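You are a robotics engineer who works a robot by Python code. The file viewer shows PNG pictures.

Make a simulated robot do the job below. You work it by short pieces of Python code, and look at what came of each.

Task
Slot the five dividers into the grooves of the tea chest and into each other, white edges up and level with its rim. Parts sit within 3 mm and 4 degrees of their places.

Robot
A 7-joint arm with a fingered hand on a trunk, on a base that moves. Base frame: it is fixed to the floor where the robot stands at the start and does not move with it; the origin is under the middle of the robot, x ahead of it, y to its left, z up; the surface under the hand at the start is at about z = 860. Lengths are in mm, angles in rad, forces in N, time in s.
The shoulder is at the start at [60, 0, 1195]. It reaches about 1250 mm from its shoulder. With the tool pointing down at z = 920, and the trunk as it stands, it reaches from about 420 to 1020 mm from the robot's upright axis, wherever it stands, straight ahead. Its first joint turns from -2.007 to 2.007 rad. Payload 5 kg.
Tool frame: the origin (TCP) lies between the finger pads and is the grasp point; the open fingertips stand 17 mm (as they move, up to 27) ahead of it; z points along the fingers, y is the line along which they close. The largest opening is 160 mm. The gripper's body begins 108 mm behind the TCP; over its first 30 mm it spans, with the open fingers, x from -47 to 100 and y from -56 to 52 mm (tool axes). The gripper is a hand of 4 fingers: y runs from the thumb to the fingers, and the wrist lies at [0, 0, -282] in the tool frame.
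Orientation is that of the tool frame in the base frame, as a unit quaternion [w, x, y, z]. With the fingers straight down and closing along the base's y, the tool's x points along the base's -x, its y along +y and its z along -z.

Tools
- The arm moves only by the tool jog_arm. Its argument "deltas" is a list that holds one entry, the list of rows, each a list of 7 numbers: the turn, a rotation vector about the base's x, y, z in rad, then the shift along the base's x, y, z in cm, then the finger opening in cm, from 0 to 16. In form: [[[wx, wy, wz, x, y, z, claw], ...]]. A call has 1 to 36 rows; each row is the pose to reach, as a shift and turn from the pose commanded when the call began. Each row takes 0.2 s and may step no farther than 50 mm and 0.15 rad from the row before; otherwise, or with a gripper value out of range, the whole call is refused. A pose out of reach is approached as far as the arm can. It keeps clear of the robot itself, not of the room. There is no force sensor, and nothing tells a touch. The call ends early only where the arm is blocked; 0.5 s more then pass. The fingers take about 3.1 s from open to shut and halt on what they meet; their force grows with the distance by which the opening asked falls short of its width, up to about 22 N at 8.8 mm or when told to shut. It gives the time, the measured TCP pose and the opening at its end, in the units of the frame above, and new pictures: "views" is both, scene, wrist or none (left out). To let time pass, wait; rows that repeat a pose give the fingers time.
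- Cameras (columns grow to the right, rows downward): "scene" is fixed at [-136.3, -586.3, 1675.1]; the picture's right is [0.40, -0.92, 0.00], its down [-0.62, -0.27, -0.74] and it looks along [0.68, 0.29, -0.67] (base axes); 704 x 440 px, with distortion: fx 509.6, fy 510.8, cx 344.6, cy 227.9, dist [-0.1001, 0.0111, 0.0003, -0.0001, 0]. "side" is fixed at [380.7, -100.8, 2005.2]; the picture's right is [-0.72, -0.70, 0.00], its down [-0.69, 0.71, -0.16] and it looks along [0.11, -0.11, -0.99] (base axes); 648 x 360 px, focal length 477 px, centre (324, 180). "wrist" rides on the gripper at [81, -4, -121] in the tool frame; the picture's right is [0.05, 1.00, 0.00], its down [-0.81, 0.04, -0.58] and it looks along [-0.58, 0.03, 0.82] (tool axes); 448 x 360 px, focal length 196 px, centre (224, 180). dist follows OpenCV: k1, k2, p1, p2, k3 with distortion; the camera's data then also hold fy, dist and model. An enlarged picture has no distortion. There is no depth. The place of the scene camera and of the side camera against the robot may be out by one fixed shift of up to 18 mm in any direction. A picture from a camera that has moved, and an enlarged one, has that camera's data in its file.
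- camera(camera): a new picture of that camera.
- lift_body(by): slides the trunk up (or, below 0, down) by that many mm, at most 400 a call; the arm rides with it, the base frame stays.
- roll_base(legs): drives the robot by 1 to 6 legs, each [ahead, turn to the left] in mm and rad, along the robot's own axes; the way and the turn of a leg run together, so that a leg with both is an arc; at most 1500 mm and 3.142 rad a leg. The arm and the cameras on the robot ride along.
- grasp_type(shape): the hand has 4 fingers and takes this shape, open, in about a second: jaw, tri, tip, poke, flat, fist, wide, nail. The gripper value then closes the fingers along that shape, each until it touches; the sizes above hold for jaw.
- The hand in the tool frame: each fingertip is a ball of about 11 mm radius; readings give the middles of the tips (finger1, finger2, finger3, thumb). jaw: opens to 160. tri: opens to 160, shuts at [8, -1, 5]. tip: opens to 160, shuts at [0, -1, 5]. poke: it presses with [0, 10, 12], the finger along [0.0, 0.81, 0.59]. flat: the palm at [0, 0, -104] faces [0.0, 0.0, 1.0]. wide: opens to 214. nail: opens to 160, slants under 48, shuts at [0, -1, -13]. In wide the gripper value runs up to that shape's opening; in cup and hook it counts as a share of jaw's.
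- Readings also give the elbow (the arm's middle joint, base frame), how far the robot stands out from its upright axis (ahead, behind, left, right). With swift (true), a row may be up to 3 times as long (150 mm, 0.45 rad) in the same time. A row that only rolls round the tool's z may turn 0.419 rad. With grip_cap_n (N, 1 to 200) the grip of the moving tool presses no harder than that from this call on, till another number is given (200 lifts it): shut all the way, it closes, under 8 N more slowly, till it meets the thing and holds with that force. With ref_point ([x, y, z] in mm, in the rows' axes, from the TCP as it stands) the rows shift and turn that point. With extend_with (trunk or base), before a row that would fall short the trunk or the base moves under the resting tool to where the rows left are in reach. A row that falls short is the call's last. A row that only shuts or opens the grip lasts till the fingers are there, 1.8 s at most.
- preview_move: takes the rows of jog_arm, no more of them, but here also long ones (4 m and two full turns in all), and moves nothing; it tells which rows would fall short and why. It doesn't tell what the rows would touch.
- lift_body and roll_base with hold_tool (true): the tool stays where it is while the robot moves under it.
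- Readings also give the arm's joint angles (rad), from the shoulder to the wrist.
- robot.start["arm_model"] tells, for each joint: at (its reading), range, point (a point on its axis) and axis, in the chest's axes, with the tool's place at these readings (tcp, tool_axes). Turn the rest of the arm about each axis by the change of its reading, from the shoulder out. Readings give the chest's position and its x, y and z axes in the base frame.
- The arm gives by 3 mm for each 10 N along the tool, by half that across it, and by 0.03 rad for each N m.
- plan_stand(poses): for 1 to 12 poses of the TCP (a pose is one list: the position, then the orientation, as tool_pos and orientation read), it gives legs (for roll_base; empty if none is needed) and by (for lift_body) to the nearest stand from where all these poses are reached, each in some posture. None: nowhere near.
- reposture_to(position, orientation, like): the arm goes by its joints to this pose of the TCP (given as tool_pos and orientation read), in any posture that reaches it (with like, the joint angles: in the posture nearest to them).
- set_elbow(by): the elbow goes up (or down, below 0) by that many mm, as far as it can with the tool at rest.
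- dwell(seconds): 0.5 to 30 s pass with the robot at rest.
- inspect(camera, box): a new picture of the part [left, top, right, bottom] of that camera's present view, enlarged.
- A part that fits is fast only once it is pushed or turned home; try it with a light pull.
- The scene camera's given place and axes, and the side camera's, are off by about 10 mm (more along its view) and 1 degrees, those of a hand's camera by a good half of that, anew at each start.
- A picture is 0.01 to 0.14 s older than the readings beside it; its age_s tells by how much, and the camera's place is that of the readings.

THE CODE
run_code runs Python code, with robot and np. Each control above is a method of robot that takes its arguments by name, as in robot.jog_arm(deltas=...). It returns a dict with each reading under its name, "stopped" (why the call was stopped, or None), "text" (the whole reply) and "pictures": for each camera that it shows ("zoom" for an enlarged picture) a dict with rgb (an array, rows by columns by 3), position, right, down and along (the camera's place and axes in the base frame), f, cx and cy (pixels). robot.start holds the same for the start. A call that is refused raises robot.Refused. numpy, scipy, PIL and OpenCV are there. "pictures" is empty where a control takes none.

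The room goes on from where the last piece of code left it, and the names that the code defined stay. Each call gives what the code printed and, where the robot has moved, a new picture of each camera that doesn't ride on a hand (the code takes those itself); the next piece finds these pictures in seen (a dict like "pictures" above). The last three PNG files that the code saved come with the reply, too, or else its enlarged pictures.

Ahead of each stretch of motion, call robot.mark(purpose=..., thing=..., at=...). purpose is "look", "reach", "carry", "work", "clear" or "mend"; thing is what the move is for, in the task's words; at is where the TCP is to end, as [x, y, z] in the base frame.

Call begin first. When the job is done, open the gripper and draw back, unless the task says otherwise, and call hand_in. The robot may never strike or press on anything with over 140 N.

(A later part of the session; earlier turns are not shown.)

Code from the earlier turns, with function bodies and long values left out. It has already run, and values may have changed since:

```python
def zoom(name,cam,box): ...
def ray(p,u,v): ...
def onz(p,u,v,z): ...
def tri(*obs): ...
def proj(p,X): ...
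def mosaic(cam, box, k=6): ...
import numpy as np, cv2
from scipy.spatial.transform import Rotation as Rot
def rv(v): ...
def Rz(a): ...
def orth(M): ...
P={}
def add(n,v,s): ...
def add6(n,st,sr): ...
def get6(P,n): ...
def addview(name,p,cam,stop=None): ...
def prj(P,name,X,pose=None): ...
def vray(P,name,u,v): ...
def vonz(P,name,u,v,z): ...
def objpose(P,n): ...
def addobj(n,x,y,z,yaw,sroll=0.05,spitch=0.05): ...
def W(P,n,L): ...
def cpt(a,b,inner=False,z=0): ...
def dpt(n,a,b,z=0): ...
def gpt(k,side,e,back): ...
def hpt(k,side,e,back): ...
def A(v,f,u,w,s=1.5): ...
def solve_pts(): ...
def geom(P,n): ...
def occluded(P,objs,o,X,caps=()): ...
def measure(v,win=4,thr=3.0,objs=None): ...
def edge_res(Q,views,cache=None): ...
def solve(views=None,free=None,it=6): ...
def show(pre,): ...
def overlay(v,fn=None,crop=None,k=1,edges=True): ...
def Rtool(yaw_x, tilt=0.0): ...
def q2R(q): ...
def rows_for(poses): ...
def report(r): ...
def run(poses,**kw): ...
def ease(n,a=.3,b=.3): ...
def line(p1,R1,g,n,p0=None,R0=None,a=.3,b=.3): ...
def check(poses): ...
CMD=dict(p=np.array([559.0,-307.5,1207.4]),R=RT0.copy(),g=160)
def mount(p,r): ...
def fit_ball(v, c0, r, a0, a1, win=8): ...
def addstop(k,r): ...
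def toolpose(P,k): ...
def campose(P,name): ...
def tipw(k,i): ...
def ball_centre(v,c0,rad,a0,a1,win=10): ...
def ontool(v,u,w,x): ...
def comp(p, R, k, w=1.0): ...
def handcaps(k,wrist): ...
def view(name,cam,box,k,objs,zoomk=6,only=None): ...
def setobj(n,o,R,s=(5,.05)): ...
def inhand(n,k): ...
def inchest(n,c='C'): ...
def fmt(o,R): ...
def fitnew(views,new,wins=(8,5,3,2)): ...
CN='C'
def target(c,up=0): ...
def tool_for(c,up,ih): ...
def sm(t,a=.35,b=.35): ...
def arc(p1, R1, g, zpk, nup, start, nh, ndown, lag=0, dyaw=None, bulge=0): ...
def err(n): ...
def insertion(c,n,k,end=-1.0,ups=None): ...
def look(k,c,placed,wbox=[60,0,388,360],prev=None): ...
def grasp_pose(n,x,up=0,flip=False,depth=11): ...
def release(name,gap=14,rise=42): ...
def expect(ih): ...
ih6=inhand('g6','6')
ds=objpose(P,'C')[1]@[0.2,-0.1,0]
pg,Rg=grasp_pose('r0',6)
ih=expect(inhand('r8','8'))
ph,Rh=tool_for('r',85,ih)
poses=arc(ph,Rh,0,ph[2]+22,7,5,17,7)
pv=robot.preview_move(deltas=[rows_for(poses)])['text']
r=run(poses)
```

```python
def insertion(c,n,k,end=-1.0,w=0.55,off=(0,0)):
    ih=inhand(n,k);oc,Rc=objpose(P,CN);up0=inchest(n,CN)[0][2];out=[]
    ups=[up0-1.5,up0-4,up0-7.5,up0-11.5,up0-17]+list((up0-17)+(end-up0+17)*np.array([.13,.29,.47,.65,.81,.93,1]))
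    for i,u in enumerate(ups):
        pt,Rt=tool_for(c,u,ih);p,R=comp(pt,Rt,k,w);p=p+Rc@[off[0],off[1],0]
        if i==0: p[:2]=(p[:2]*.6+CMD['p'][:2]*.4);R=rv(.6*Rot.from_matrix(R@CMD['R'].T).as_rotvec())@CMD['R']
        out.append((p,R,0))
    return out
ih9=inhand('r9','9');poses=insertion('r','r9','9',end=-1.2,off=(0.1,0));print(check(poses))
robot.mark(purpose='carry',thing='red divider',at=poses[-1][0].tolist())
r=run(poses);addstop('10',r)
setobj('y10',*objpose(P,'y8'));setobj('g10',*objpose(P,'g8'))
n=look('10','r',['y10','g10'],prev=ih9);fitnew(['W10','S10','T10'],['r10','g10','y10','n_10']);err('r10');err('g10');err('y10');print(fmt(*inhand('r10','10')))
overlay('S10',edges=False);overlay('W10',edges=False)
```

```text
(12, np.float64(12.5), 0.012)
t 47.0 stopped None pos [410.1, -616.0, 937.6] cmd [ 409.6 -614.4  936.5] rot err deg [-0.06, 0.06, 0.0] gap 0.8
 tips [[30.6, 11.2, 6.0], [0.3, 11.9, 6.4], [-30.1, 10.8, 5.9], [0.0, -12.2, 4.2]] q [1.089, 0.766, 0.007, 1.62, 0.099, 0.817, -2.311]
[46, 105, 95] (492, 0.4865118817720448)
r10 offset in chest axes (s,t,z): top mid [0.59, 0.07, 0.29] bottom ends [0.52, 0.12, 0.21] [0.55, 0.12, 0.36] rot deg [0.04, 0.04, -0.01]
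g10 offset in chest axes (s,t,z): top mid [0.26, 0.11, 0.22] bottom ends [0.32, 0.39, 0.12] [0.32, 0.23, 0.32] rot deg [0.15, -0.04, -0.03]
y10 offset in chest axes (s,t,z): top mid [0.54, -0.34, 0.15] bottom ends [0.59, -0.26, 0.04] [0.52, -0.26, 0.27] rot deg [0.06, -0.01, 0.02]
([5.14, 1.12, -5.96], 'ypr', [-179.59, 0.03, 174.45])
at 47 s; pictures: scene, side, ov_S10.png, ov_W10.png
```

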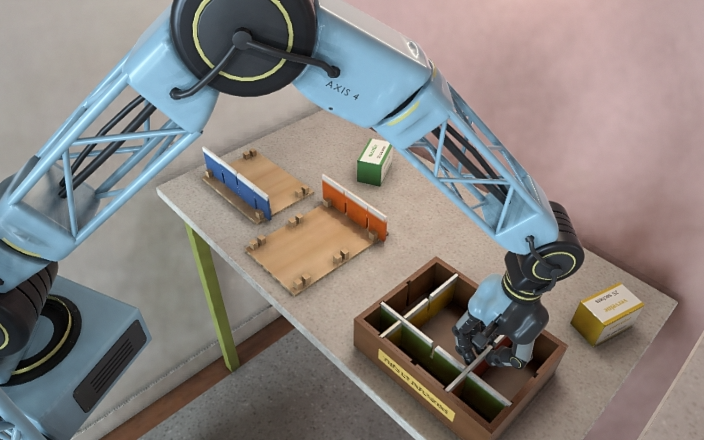

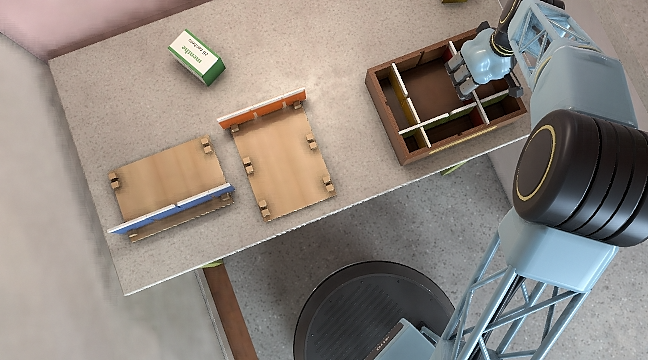

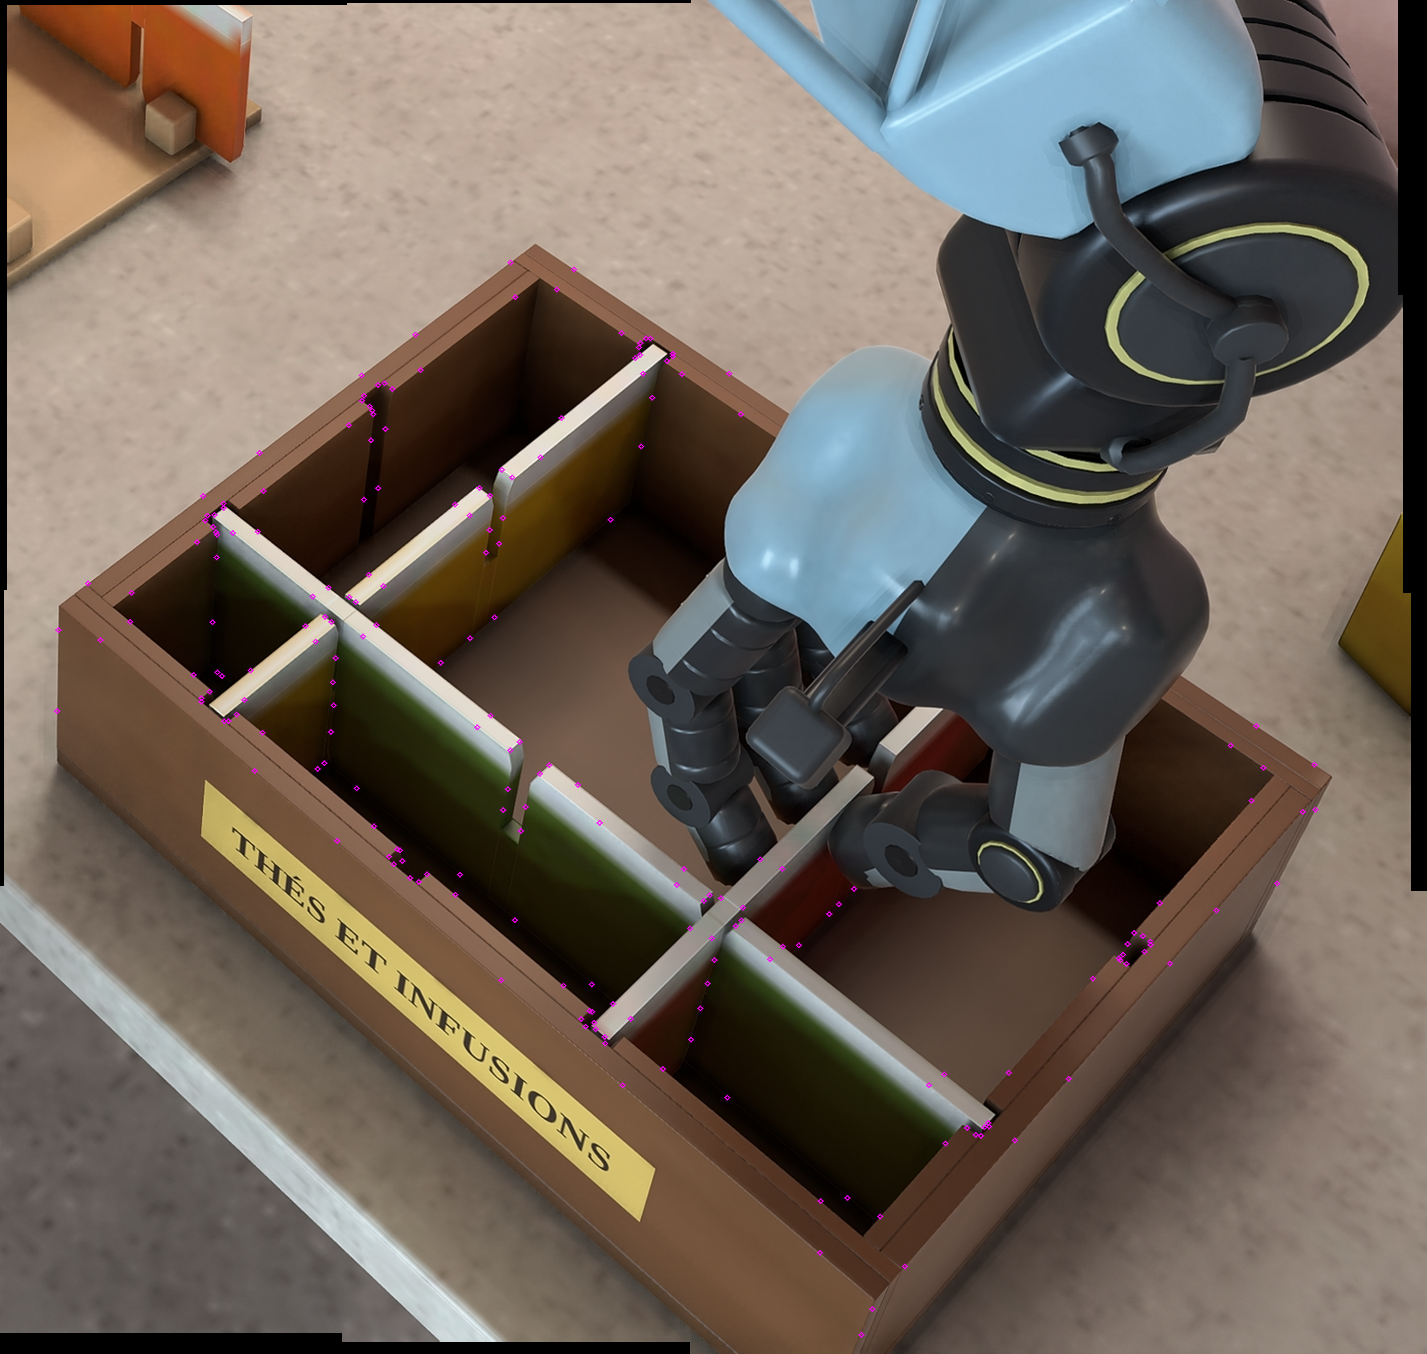

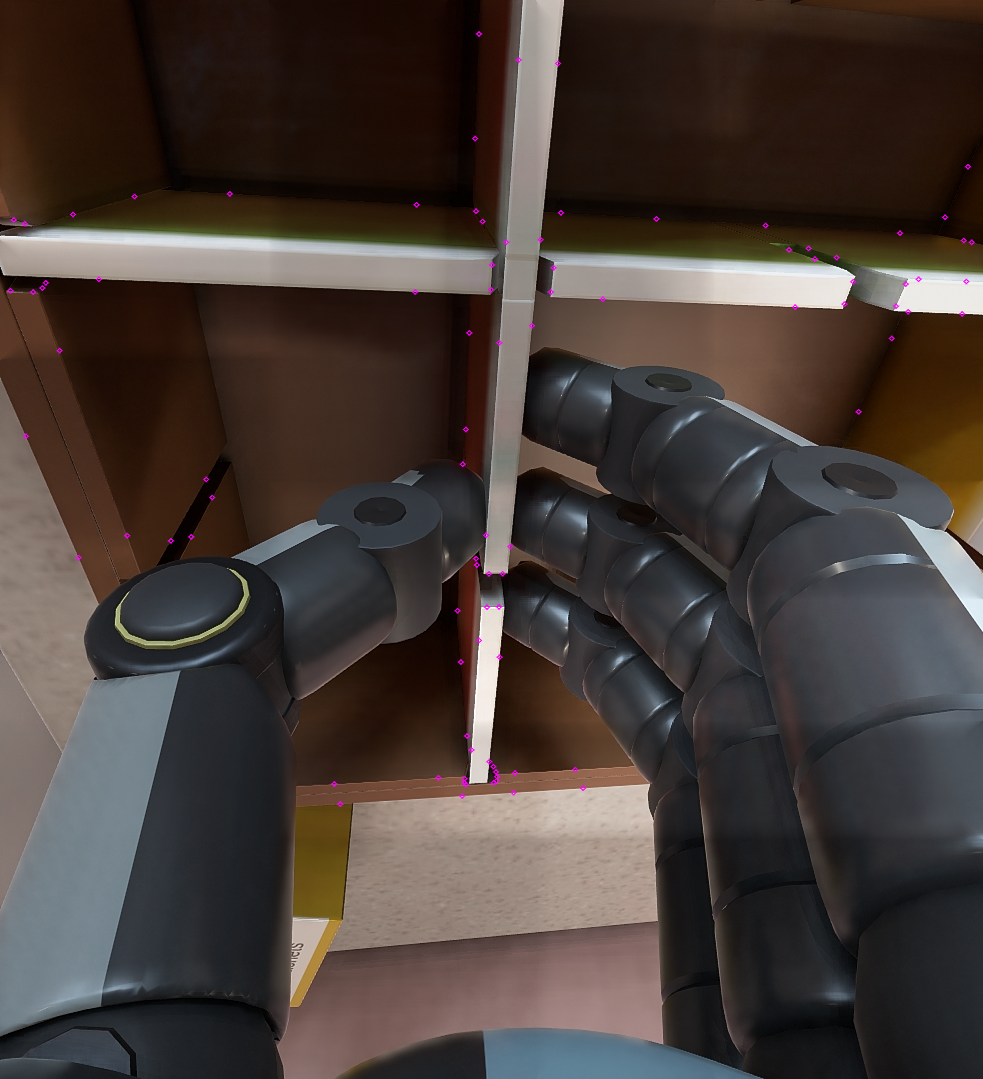

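```python
r=release('red divider')
pg,Rg=grasp_pose('b0',1,flip=True)
poses=arc(pg,Rg,26,1005,4,0,21,8,lag=5,bulge=15)+[(pg,Rg,0)];print(check(poses));print([p.round(0).tolist() for p,_,_ in poses[-10:]])
pv=robot.preview_move(deltas=[rows_for(poses)])['text'];print(pv);assert 'every row is in reach' in pv
robot.mark(purpose='reach',thing='blue divider',at=pg.tolist())
r=run(poses);addstop('11',r)
setobj('b11',*objpose(P,'b0'))
for c in 'ygr': setobj(c+'11',*objpose(P,c+'10'))
view('W11','wrist',[60,0,388,360],'11',['b11'],3);view('S11','scene',[185,110,400,260],'11',['b11','o0'])
view('S11c','scene',[345,245,580,440],'11',['C','y11','g11','r11']);view('T11c','side',[358,18,535,172],'11',['C','y11','g11','r11']);view('T11','side',[85,80,320,250],'11',['b11','o0'])
fitnew(['W11','S11','T11','S11c','T11c'],['b11','r11','g11','y11','n_11']);print(solve());show(['b0','b11','n_11','C']);[err(c+'11') for c in 'ygr'];print(fmt(*inhand('b11','11')))
overlay('W11',edges=False);overlay('S11',edges=False);overlay('T11c',edges=False)
```

```text
t 49.3 stopped None pos [409.9, -614.5, 977.1] cmd [ 409.6 -614.4  978.5] rot err deg [-0.06, 0.06, 0.0] gap 24.9
 tips [[30.1, 23.8, 6.2], [1.0, 23.3, 6.0], [-30.4, 23.4, 6.7], [0.7, -24.3, 4.0]] q [1.091, 0.714, 0.01, 1.614, 0.094, 0.874, -2.302]
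(27, np.float64(45.9), 0.095)
[[675.0, 24.0, 1005.0], [682.0, 47.0, 1002.0], [687.0, 61.0, 995.0], [688.0, 66.0, 984.0], [688.0, 66.0, 971.0], [688.0, 66.0, 958.0], [688.0, 66.0, 947.0], [688.0, 66.0, 940.0], [688.0, 66.0, 938.0], [688.0, 66.0, 938.0]]
every row is in reach
fingertips at the last pose, as now bent (base frame): [[655.0, 48.0, 934.0], [667.0, 75.0, 934.0], [679.0, 103.0, 933.0], [711.0, 56.0, 932.0]]
t 56.4 stopped None pos [688.7, 66.8, 936.9] cmd [688.4  66.1 937.6] rot err deg [-0.16, 0.21, -0.05] gap 1.1
 tips [[30.4, 9.5, 6.4], [0.1, 10.0, 6.2], [-30.2, 9.0, 7.1], [0.4, -13.3, 4.5]] q [0.211, 0.705, 0.4, 1.831, -0.319, 0.749, -2.367]
[19, 40, 19, 124, 114] (632, 0.5211400456030202)
(5930, 0.506335804741535)
b0 x=689.55(0.33) y=66.72(0.30) z=943.33(0.49) yaw=-114.12(0.04) roll=-0.09(0.04) pitch=0.00(0.01)
b11 x=689.67(0.39) y=66.47(0.35) z=943.43(0.62) yaw=-114.61(0.06) pitch=-0.03(0.07) roll=-0.33(0.09)
n_11 tx=-0.20(0.41) rx=0.03(0.09) ty=0.17(0.39) ry=0.09(0.10) tz=-0.10(0.37) rz=0.03(0.06)
C x=428.45(0.24) y=-561.66(0.24) z=943.45(0.49) yaw=-114.11(0.04) roll=-0.00(0.01) pitch=-0.00(0.01)
y11 offset in chest axes (s,t,z): top mid [0.59, -0.29, 0.03] bottom ends [0.58, -0.28, 0.02] [0.57, -0.28, 0.03] rot deg [0.0, 0.01, 0.0]
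g11 offset in chest axes (s,t,z): top mid [0.3, 0.11, 0.08] bottom ends [0.36, 0.47, -0.04] [0.36, 0.18, 0.2] rot deg [0.16, -0.05, -0.06]
r11 offset in chest axes (s,t,z): top mid [0.61, 0.09, 0.24] bottom ends [0.59, 0.18, 0.12] [0.6, 0.18, 0.36] rot deg [0.06, 0.01, -0.0]
([0.01, -0.69, -6.72], 'ypr', [0.46, -0.25, -175.32])
at 56 s; pictures: scene, side, ov_W11.png, ov_S11.png, ov_T11c.png
```

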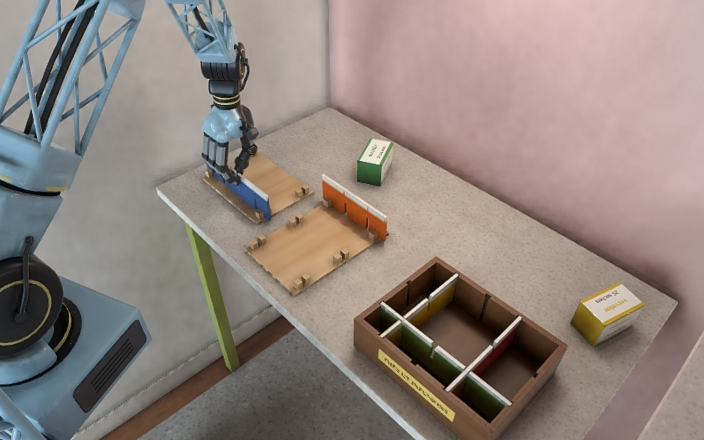

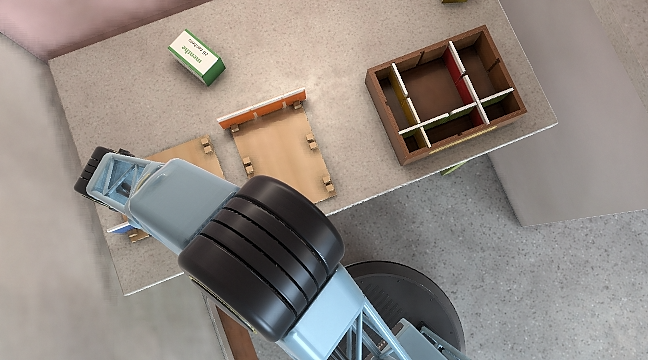

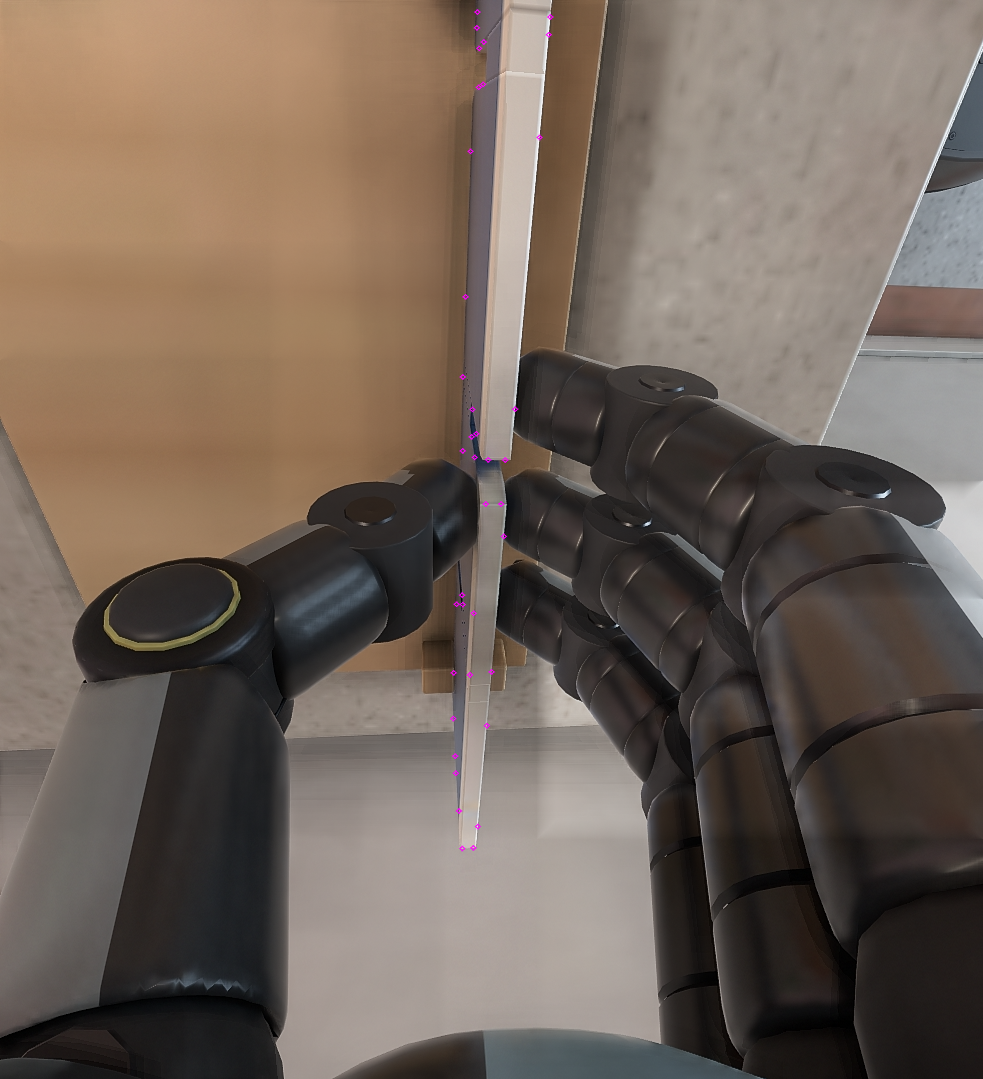

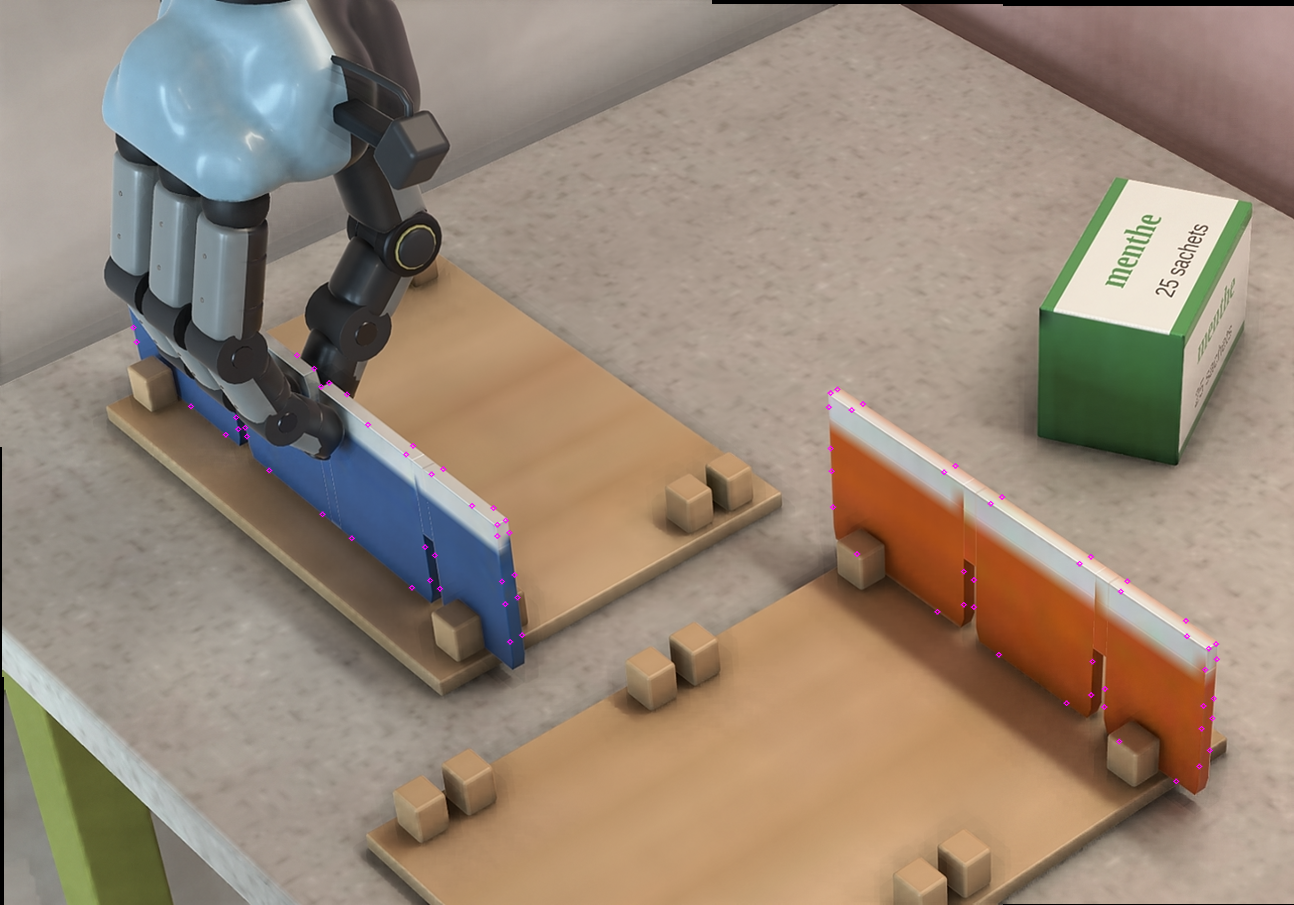

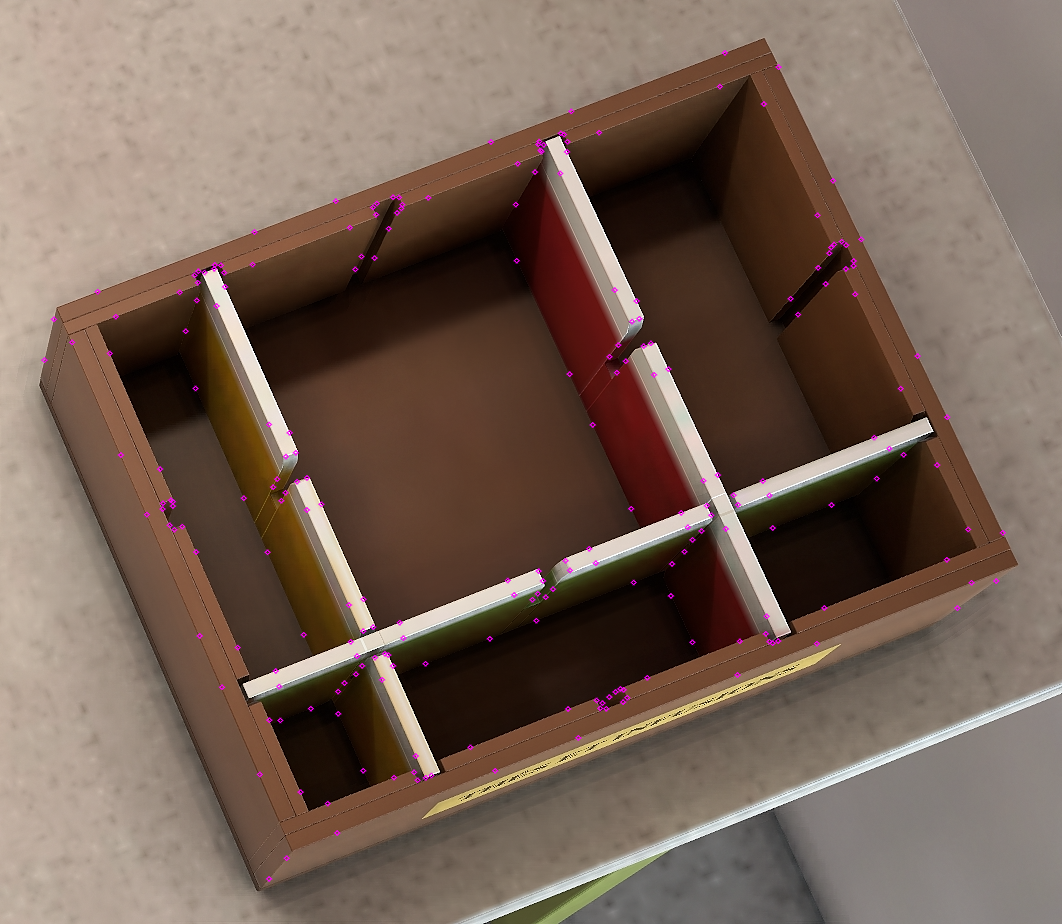

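```python
ih=inhand('b11','11');ph,Rh=tool_for('b',85,ih)
dy=(np.arctan2(Rh[1,0],Rh[0,0])-np.arctan2(CMD['R'][1,0],CMD['R'][0,0]))%(2*np.pi)-2*np.pi;print(np.degrees(dy))
poses=arc(ph,Rh,0,ph[2]+22,7,5,28,7,dyaw=dy);print(ph,check(poses))
pv=robot.preview_move(deltas=[rows_for(poses)])['text'];print(pv);assert 'every row is in reach' in pv and check(poses)[2]<.149
robot.mark(purpose='carry',thing='blue divider',at=tool_for('b',0,ih)[0].tolist())
r=run(poses);addstop('12',r)
n=look('12','b',['y11','g11','r11'],prev=ih);fitnew(['W12','S12','T12'],['b12','n_12'],wins=(10,6,4,3,2));print(solve());err('b12');print(fmt(*inhand('b12','12')));show(['b12','n_12'])
o,R=toolpose(P,'12');print('tracking',o-CMD['p'],np.round(np.degrees(Rot.from_matrix(R@CMD['R'].T).as_rotvec()),2).tolist())
for v in['W12','S12','T12']: overlay(v)
```

```text
-179.51947634067403
[ 449.7 -571.1 1021.8] (33, np.float64(31.1), 0.143)
every row is in reach
fingertips at the last pose, as now bent (base frame): [[471.0, -548.0, 1017.0], [459.0, -576.0, 1017.0], [447.0, -603.0, 1016.0], [437.0, -566.0, 1017.0]]
t 63.3 stopped None pos [450.5, -572.0, 1023.2] cmd [ 449.7 -571.1 1021.8] rot err deg [-0.24, -0.02, 0.44] gap 0.5
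 tips [[30.4, 9.5, 6.4], [0.1, 10.0, 6.2], [-30.2, 9.0, 7.1], [0.4, -13.3, 4.5]] q [0.737, 0.602, -0.34, 1.756, 0.344, 0.771, -0.852]
[89, 129, 45] (526, 0.5720578047822009)
(6456, 0.5078562679964467)
b12 offset in chest axes (s,t,z): top mid [0.4, 0.56, 85.09] bottom ends [0.14, -2.54, 84.65] [0.15, 0.06, 85.56] rot deg [-1.38, 0.19, -0.52]
([-0.35, -0.32, -6.3], 'ypr', [1.33, 0.13, -173.96])
b12 x=448.95(0.23) y=-571.40(0.22) z=1028.60(0.49) yaw=65.38(0.04) pitch=-0.18(0.03) roll=1.39(0.04)
n_12 tx=-0.65(0.24) rx=0.02(0.05) ty=0.59(0.22) ry=0.16(0.05) tz=-0.85(0.15) rz=-0.10(0.04)
tracking [ 0.2 -0.3  0.5] [-0.23, 0.13, 0.34]
at 63 s; pictures: scene, side, ov_W12.png, ov_S12.png, ov_T12.png
```

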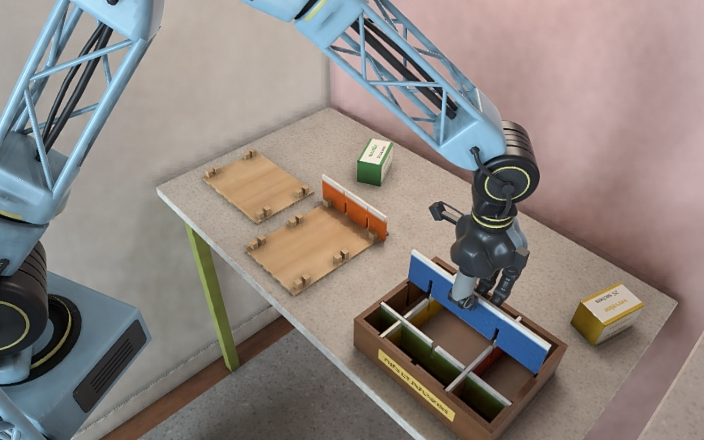

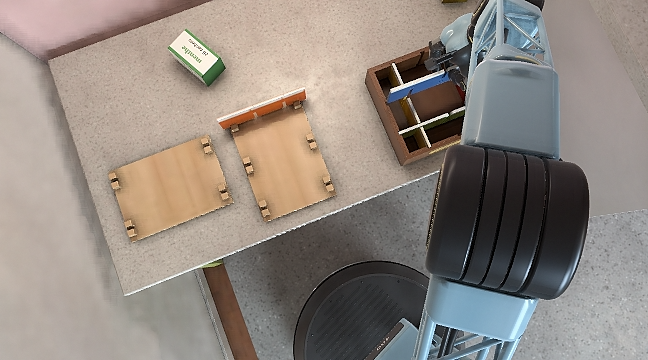

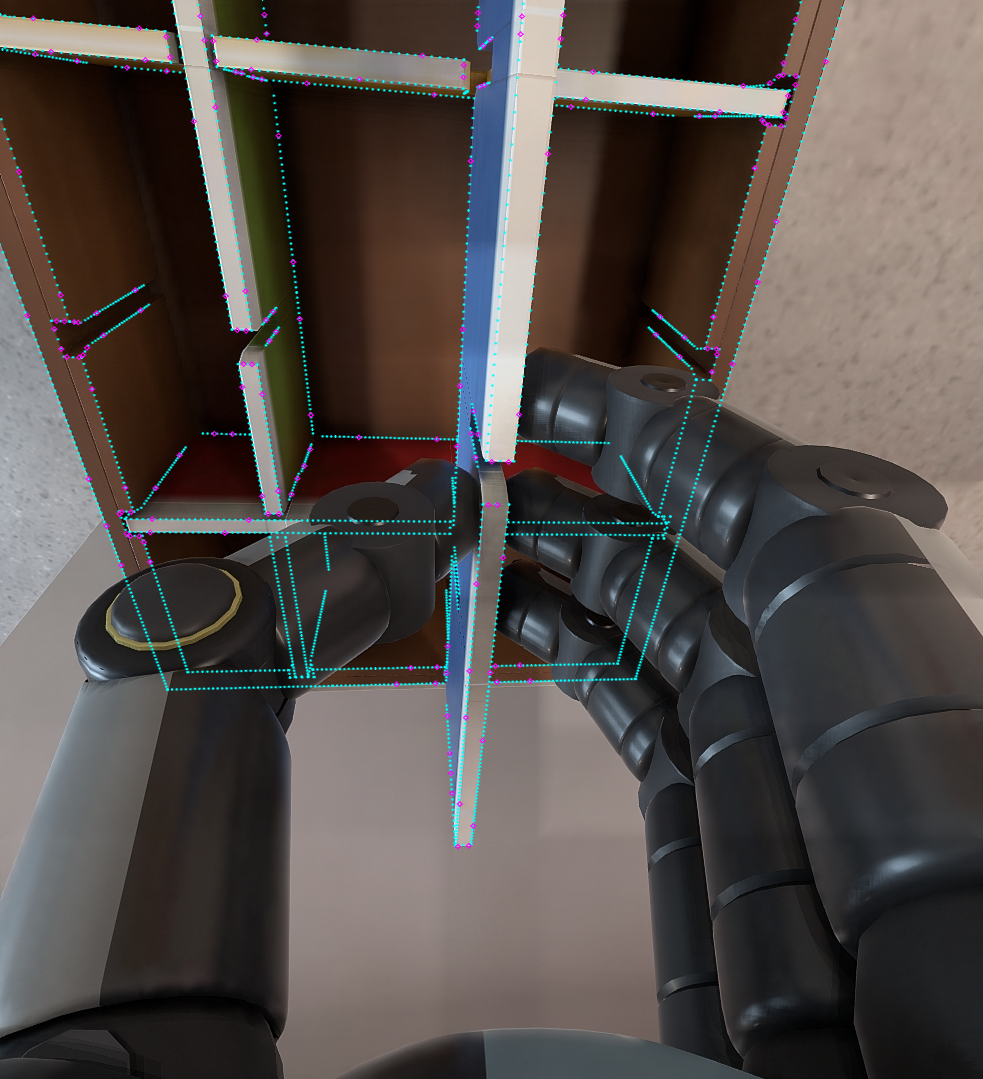

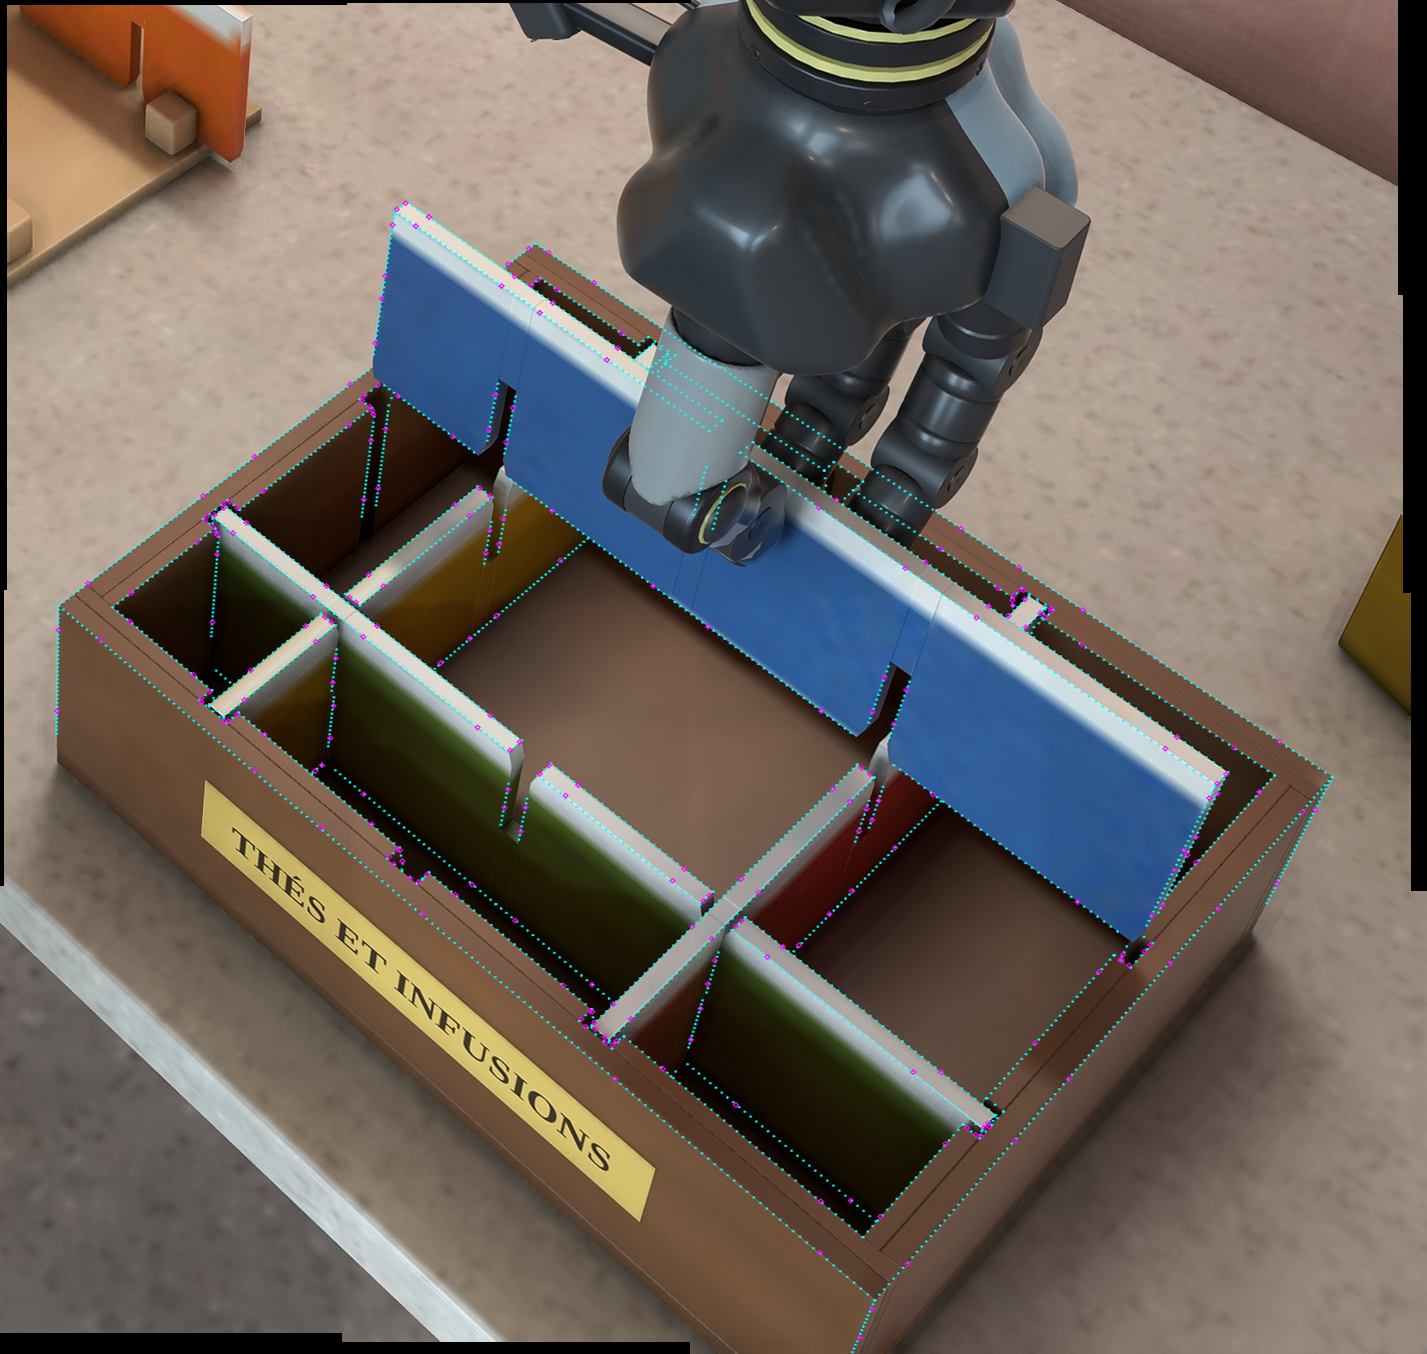

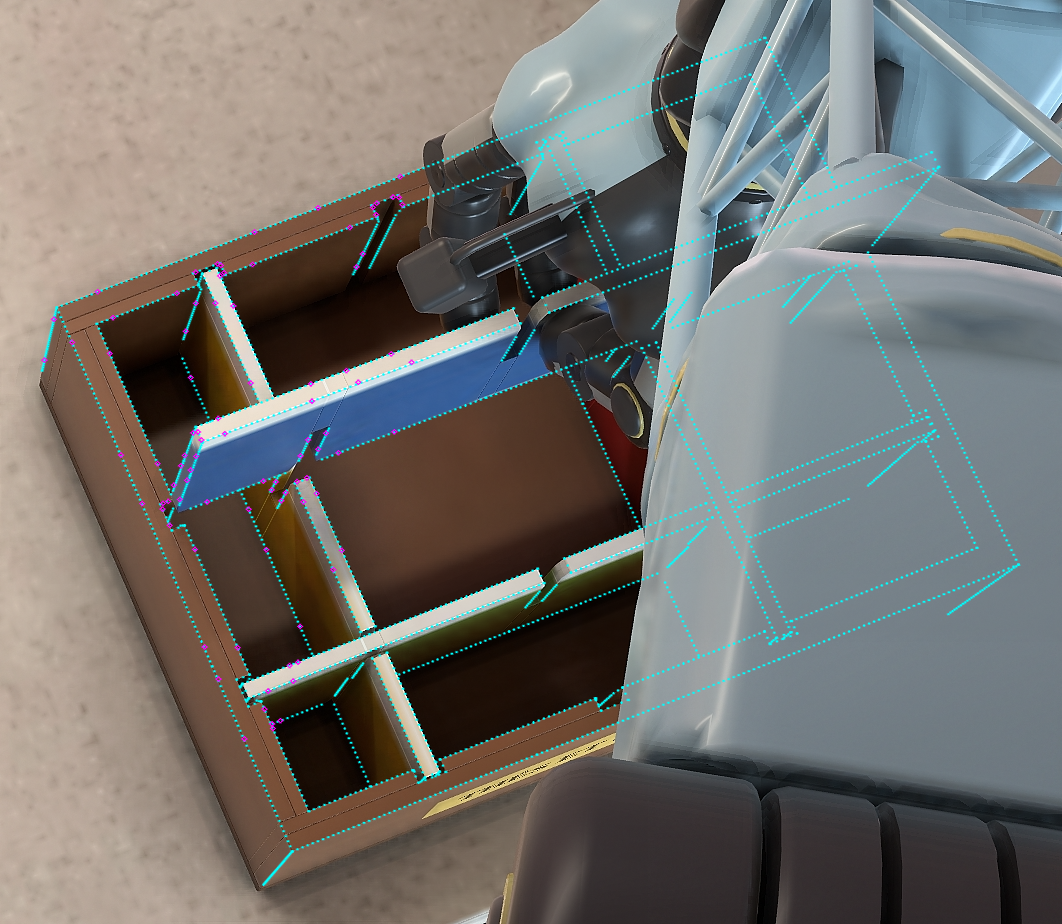

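```python
ih12=inhand('b12','12');poses=insertion('b','b12','12',end=-1.5,w=0.65,off=(0.3,-0.05));print(check(poses))
robot.mark(purpose='carry',thing='blue divider',at=poses[-1][0].tolist())
r=run(poses);addstop('13',r)
for c in 'ygr': setobj(c+'13',*objpose(P,c+'11'))
n=look('13','b',['y13','g13','r13'],prev=ih12);fitnew(['W13','S13','T13'],['b13','r13','g13','y13','n_13']);[err(c+'13') for c in 'ygrb'];print(fmt(*inhand('b13','13')))
overlay('S13',edges=False);overlay('W13',edges=False)
```

```text
(12, np.float64(12.5), 0.016)
t 66.1 stopped None pos [449.2, -571.5, 937.2] cmd [ 449.3 -571.   935.4] rot err deg [-0.24, 0.05, 0.2] gap 0.7
 tips [[30.4, 9.5, 6.4], [0.1, 10.0, 6.2], [-30.2, 9.0, 7.1], [0.4, -13.3, 4.5]] q [0.794, 0.703, -0.267, 1.796, 0.407, 0.604, -0.925]
[57, 119, 46] (444, 0.4853876464568287)
y13 offset in chest axes (s,t,z): top mid [0.56, -0.01, 0.15] bottom ends [0.51, 0.06, 0.05] [0.52, 0.06, 0.25] rot deg [0.05, 0.04, -0.0]
g13 offset in chest axes (s,t,z): top mid [0.31, 0.36, 0.31] bottom ends [0.36, 0.21, 0.22] [0.36, 0.12, 0.4] rot deg [-0.15, -0.04, -0.02]
r13 offset in chest axes (s,t,z): top mid [0.61, 0.06, 0.23] bottom ends [0.72, 0.18, 0.06] [0.8, 0.18, 0.41] rot deg [0.09, -0.11, -0.02]
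b13 offset in chest axes (s,t,z): top mid [0.89, 0.53, 0.39] bottom ends [1.04, 0.52, 0.67] [1.04, 0.66, 0.12] rot deg [0.05, -0.11, -0.03]
([-0.35, -0.32, -6.96], 'ypr', [1.42, 0.05, -173.89])
at 66 s; pictures: scene, side, ov_S13.png, ov_W13.png
```

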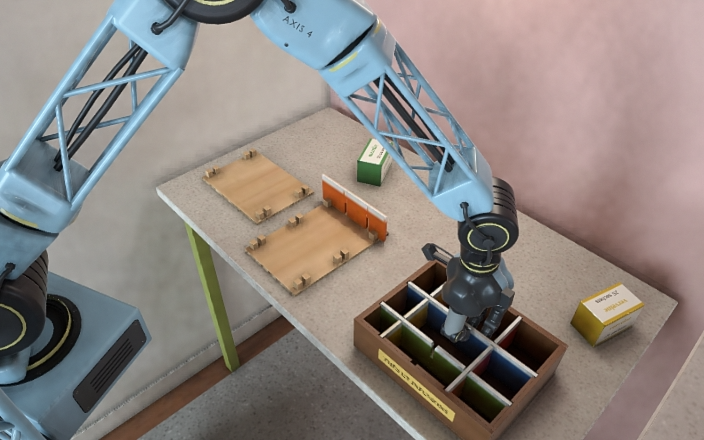

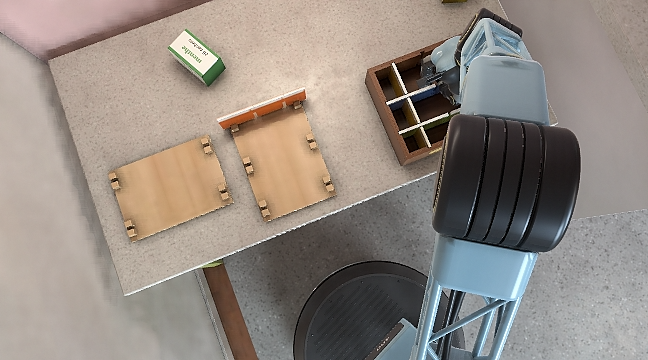

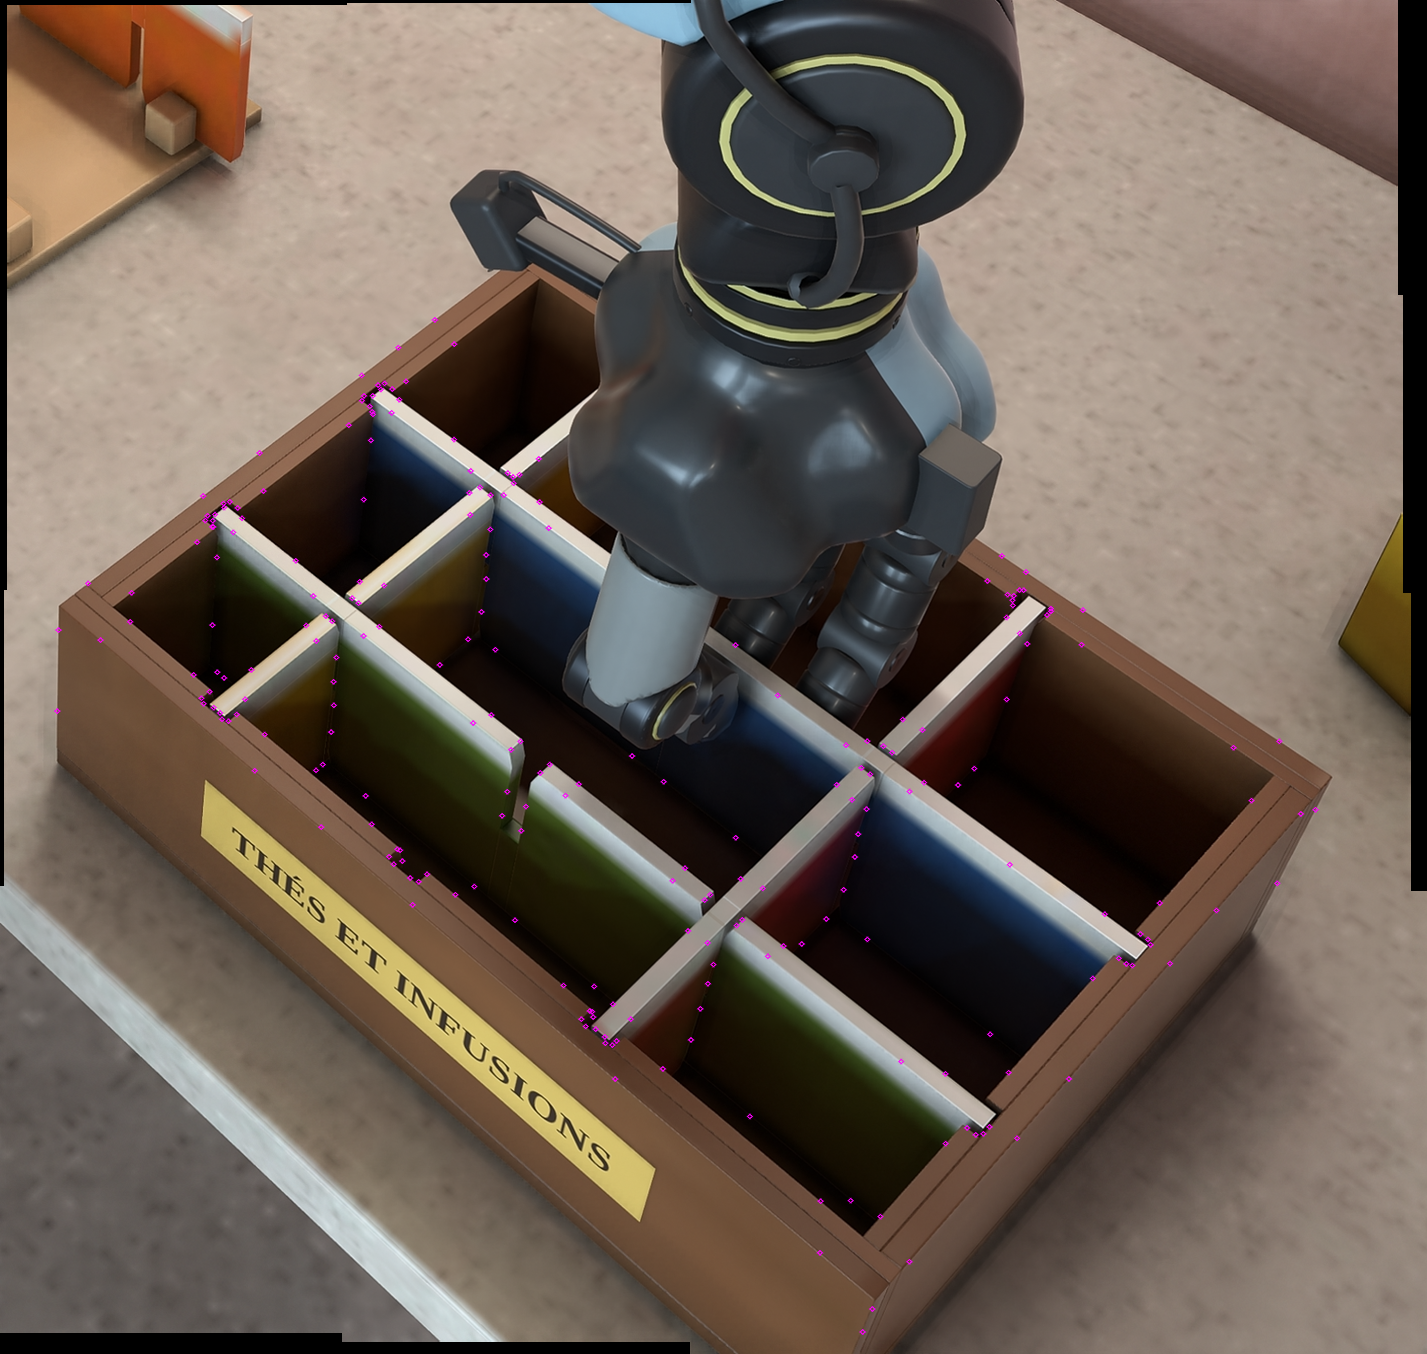

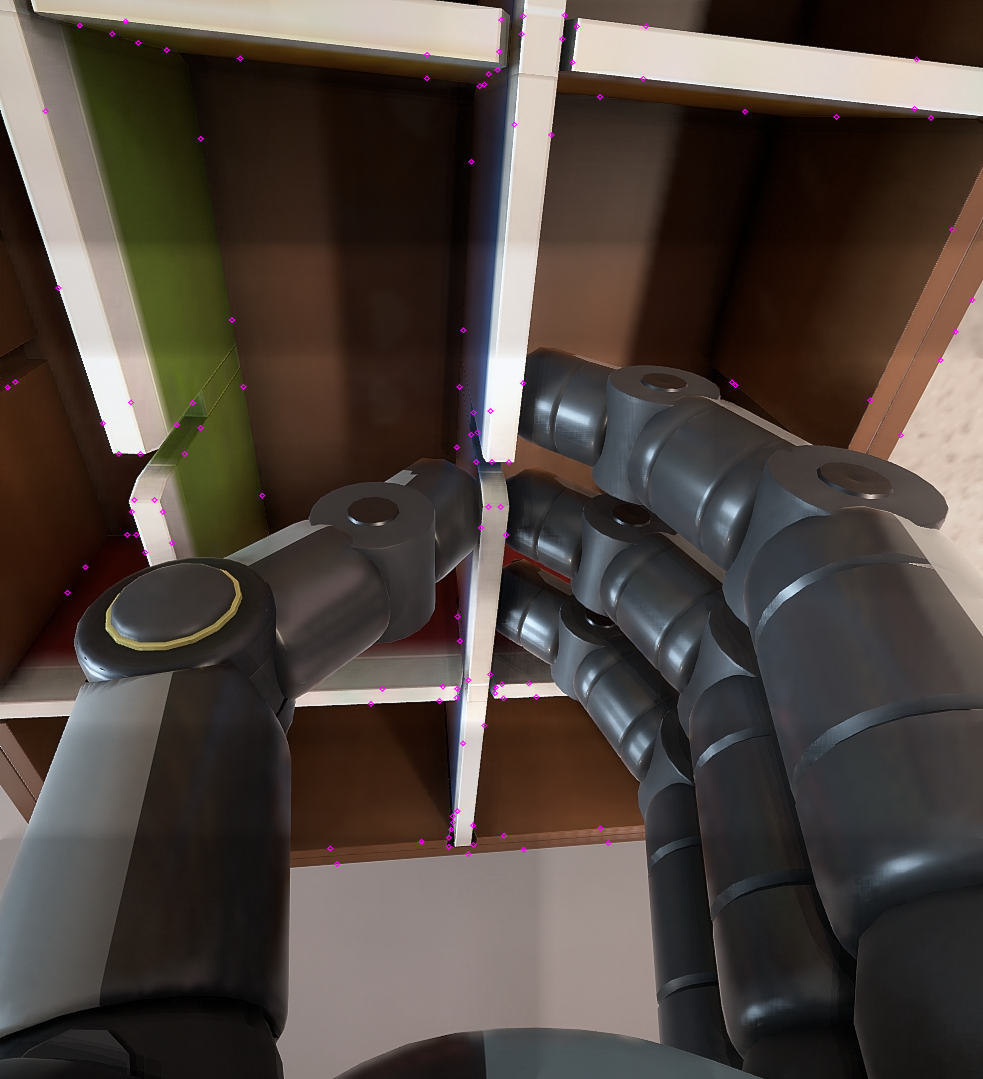

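```python
p,R=CMD['p'].copy(),CMD['R'];rise=72
robot.mark(purpose='clear',thing='blue divider',at=(p+[0,0,rise]).tolist())
r=run([(p,R,14)]+[(p+[0,0,rise*s],R,g) for s,g in[(.09,14),(.32,14),(.62,30),(.88,45),(1,60)]])
pg,Rg=grasp_pose('o0',1)
robot.mark(purpose='reach',thing='orange divider',at=pg.tolist())
r=robot.grasp_type(shape='tip');print(r['text'])
```

```text
t 68.6 stopped None pos [449.8, -571.9, 1007.1] cmd [ 449.3 -571.  1007.4] rot err deg [-0.25, 0.05, 0.27] gap 45.0
 tips [[29.7, 34.4, 6.9], [0.9, 33.4, 5.6], [-29.7, 33.9, 5.9], [0.1, -35.5, 4.0]] q [0.752, 0.609, -0.325, 1.78, 0.37, 0.717, -0.89]
clock: 69.6
tool_pos: [449.7, -571.9, 1007.0]
orientation: [0.046, 0.832, 0.553, 0.027]
finger_gap: 159.5
shape: tip
fingertips: [[30.5, 120.8, -11.9], [0.1, 89.7, 7.3], [-29.8, 120.7, -11.2], [0.0, -89.0, 5.8]]
joint angles: [0.752, 0.611, -0.325, 1.78, 0.372, 0.717, -0.89]
elbow: [283.7, -230.1, 1583.0]
trunk travel left (down, up): [-550.0, 440.0]
robot x, y, heading: [2.2, 2.6, -0.0]
stands out: [589.0, 310.0, 350.0, 661.0]
chest position: [0.3, -1.3, 1195.6]
chest axes: [[1.0, 0.0, -0.0001], [0.0, 1.0, 0.0002], [0.0001, -0.0002, 1.0]]
at 70 s; pictures: scene, side
```

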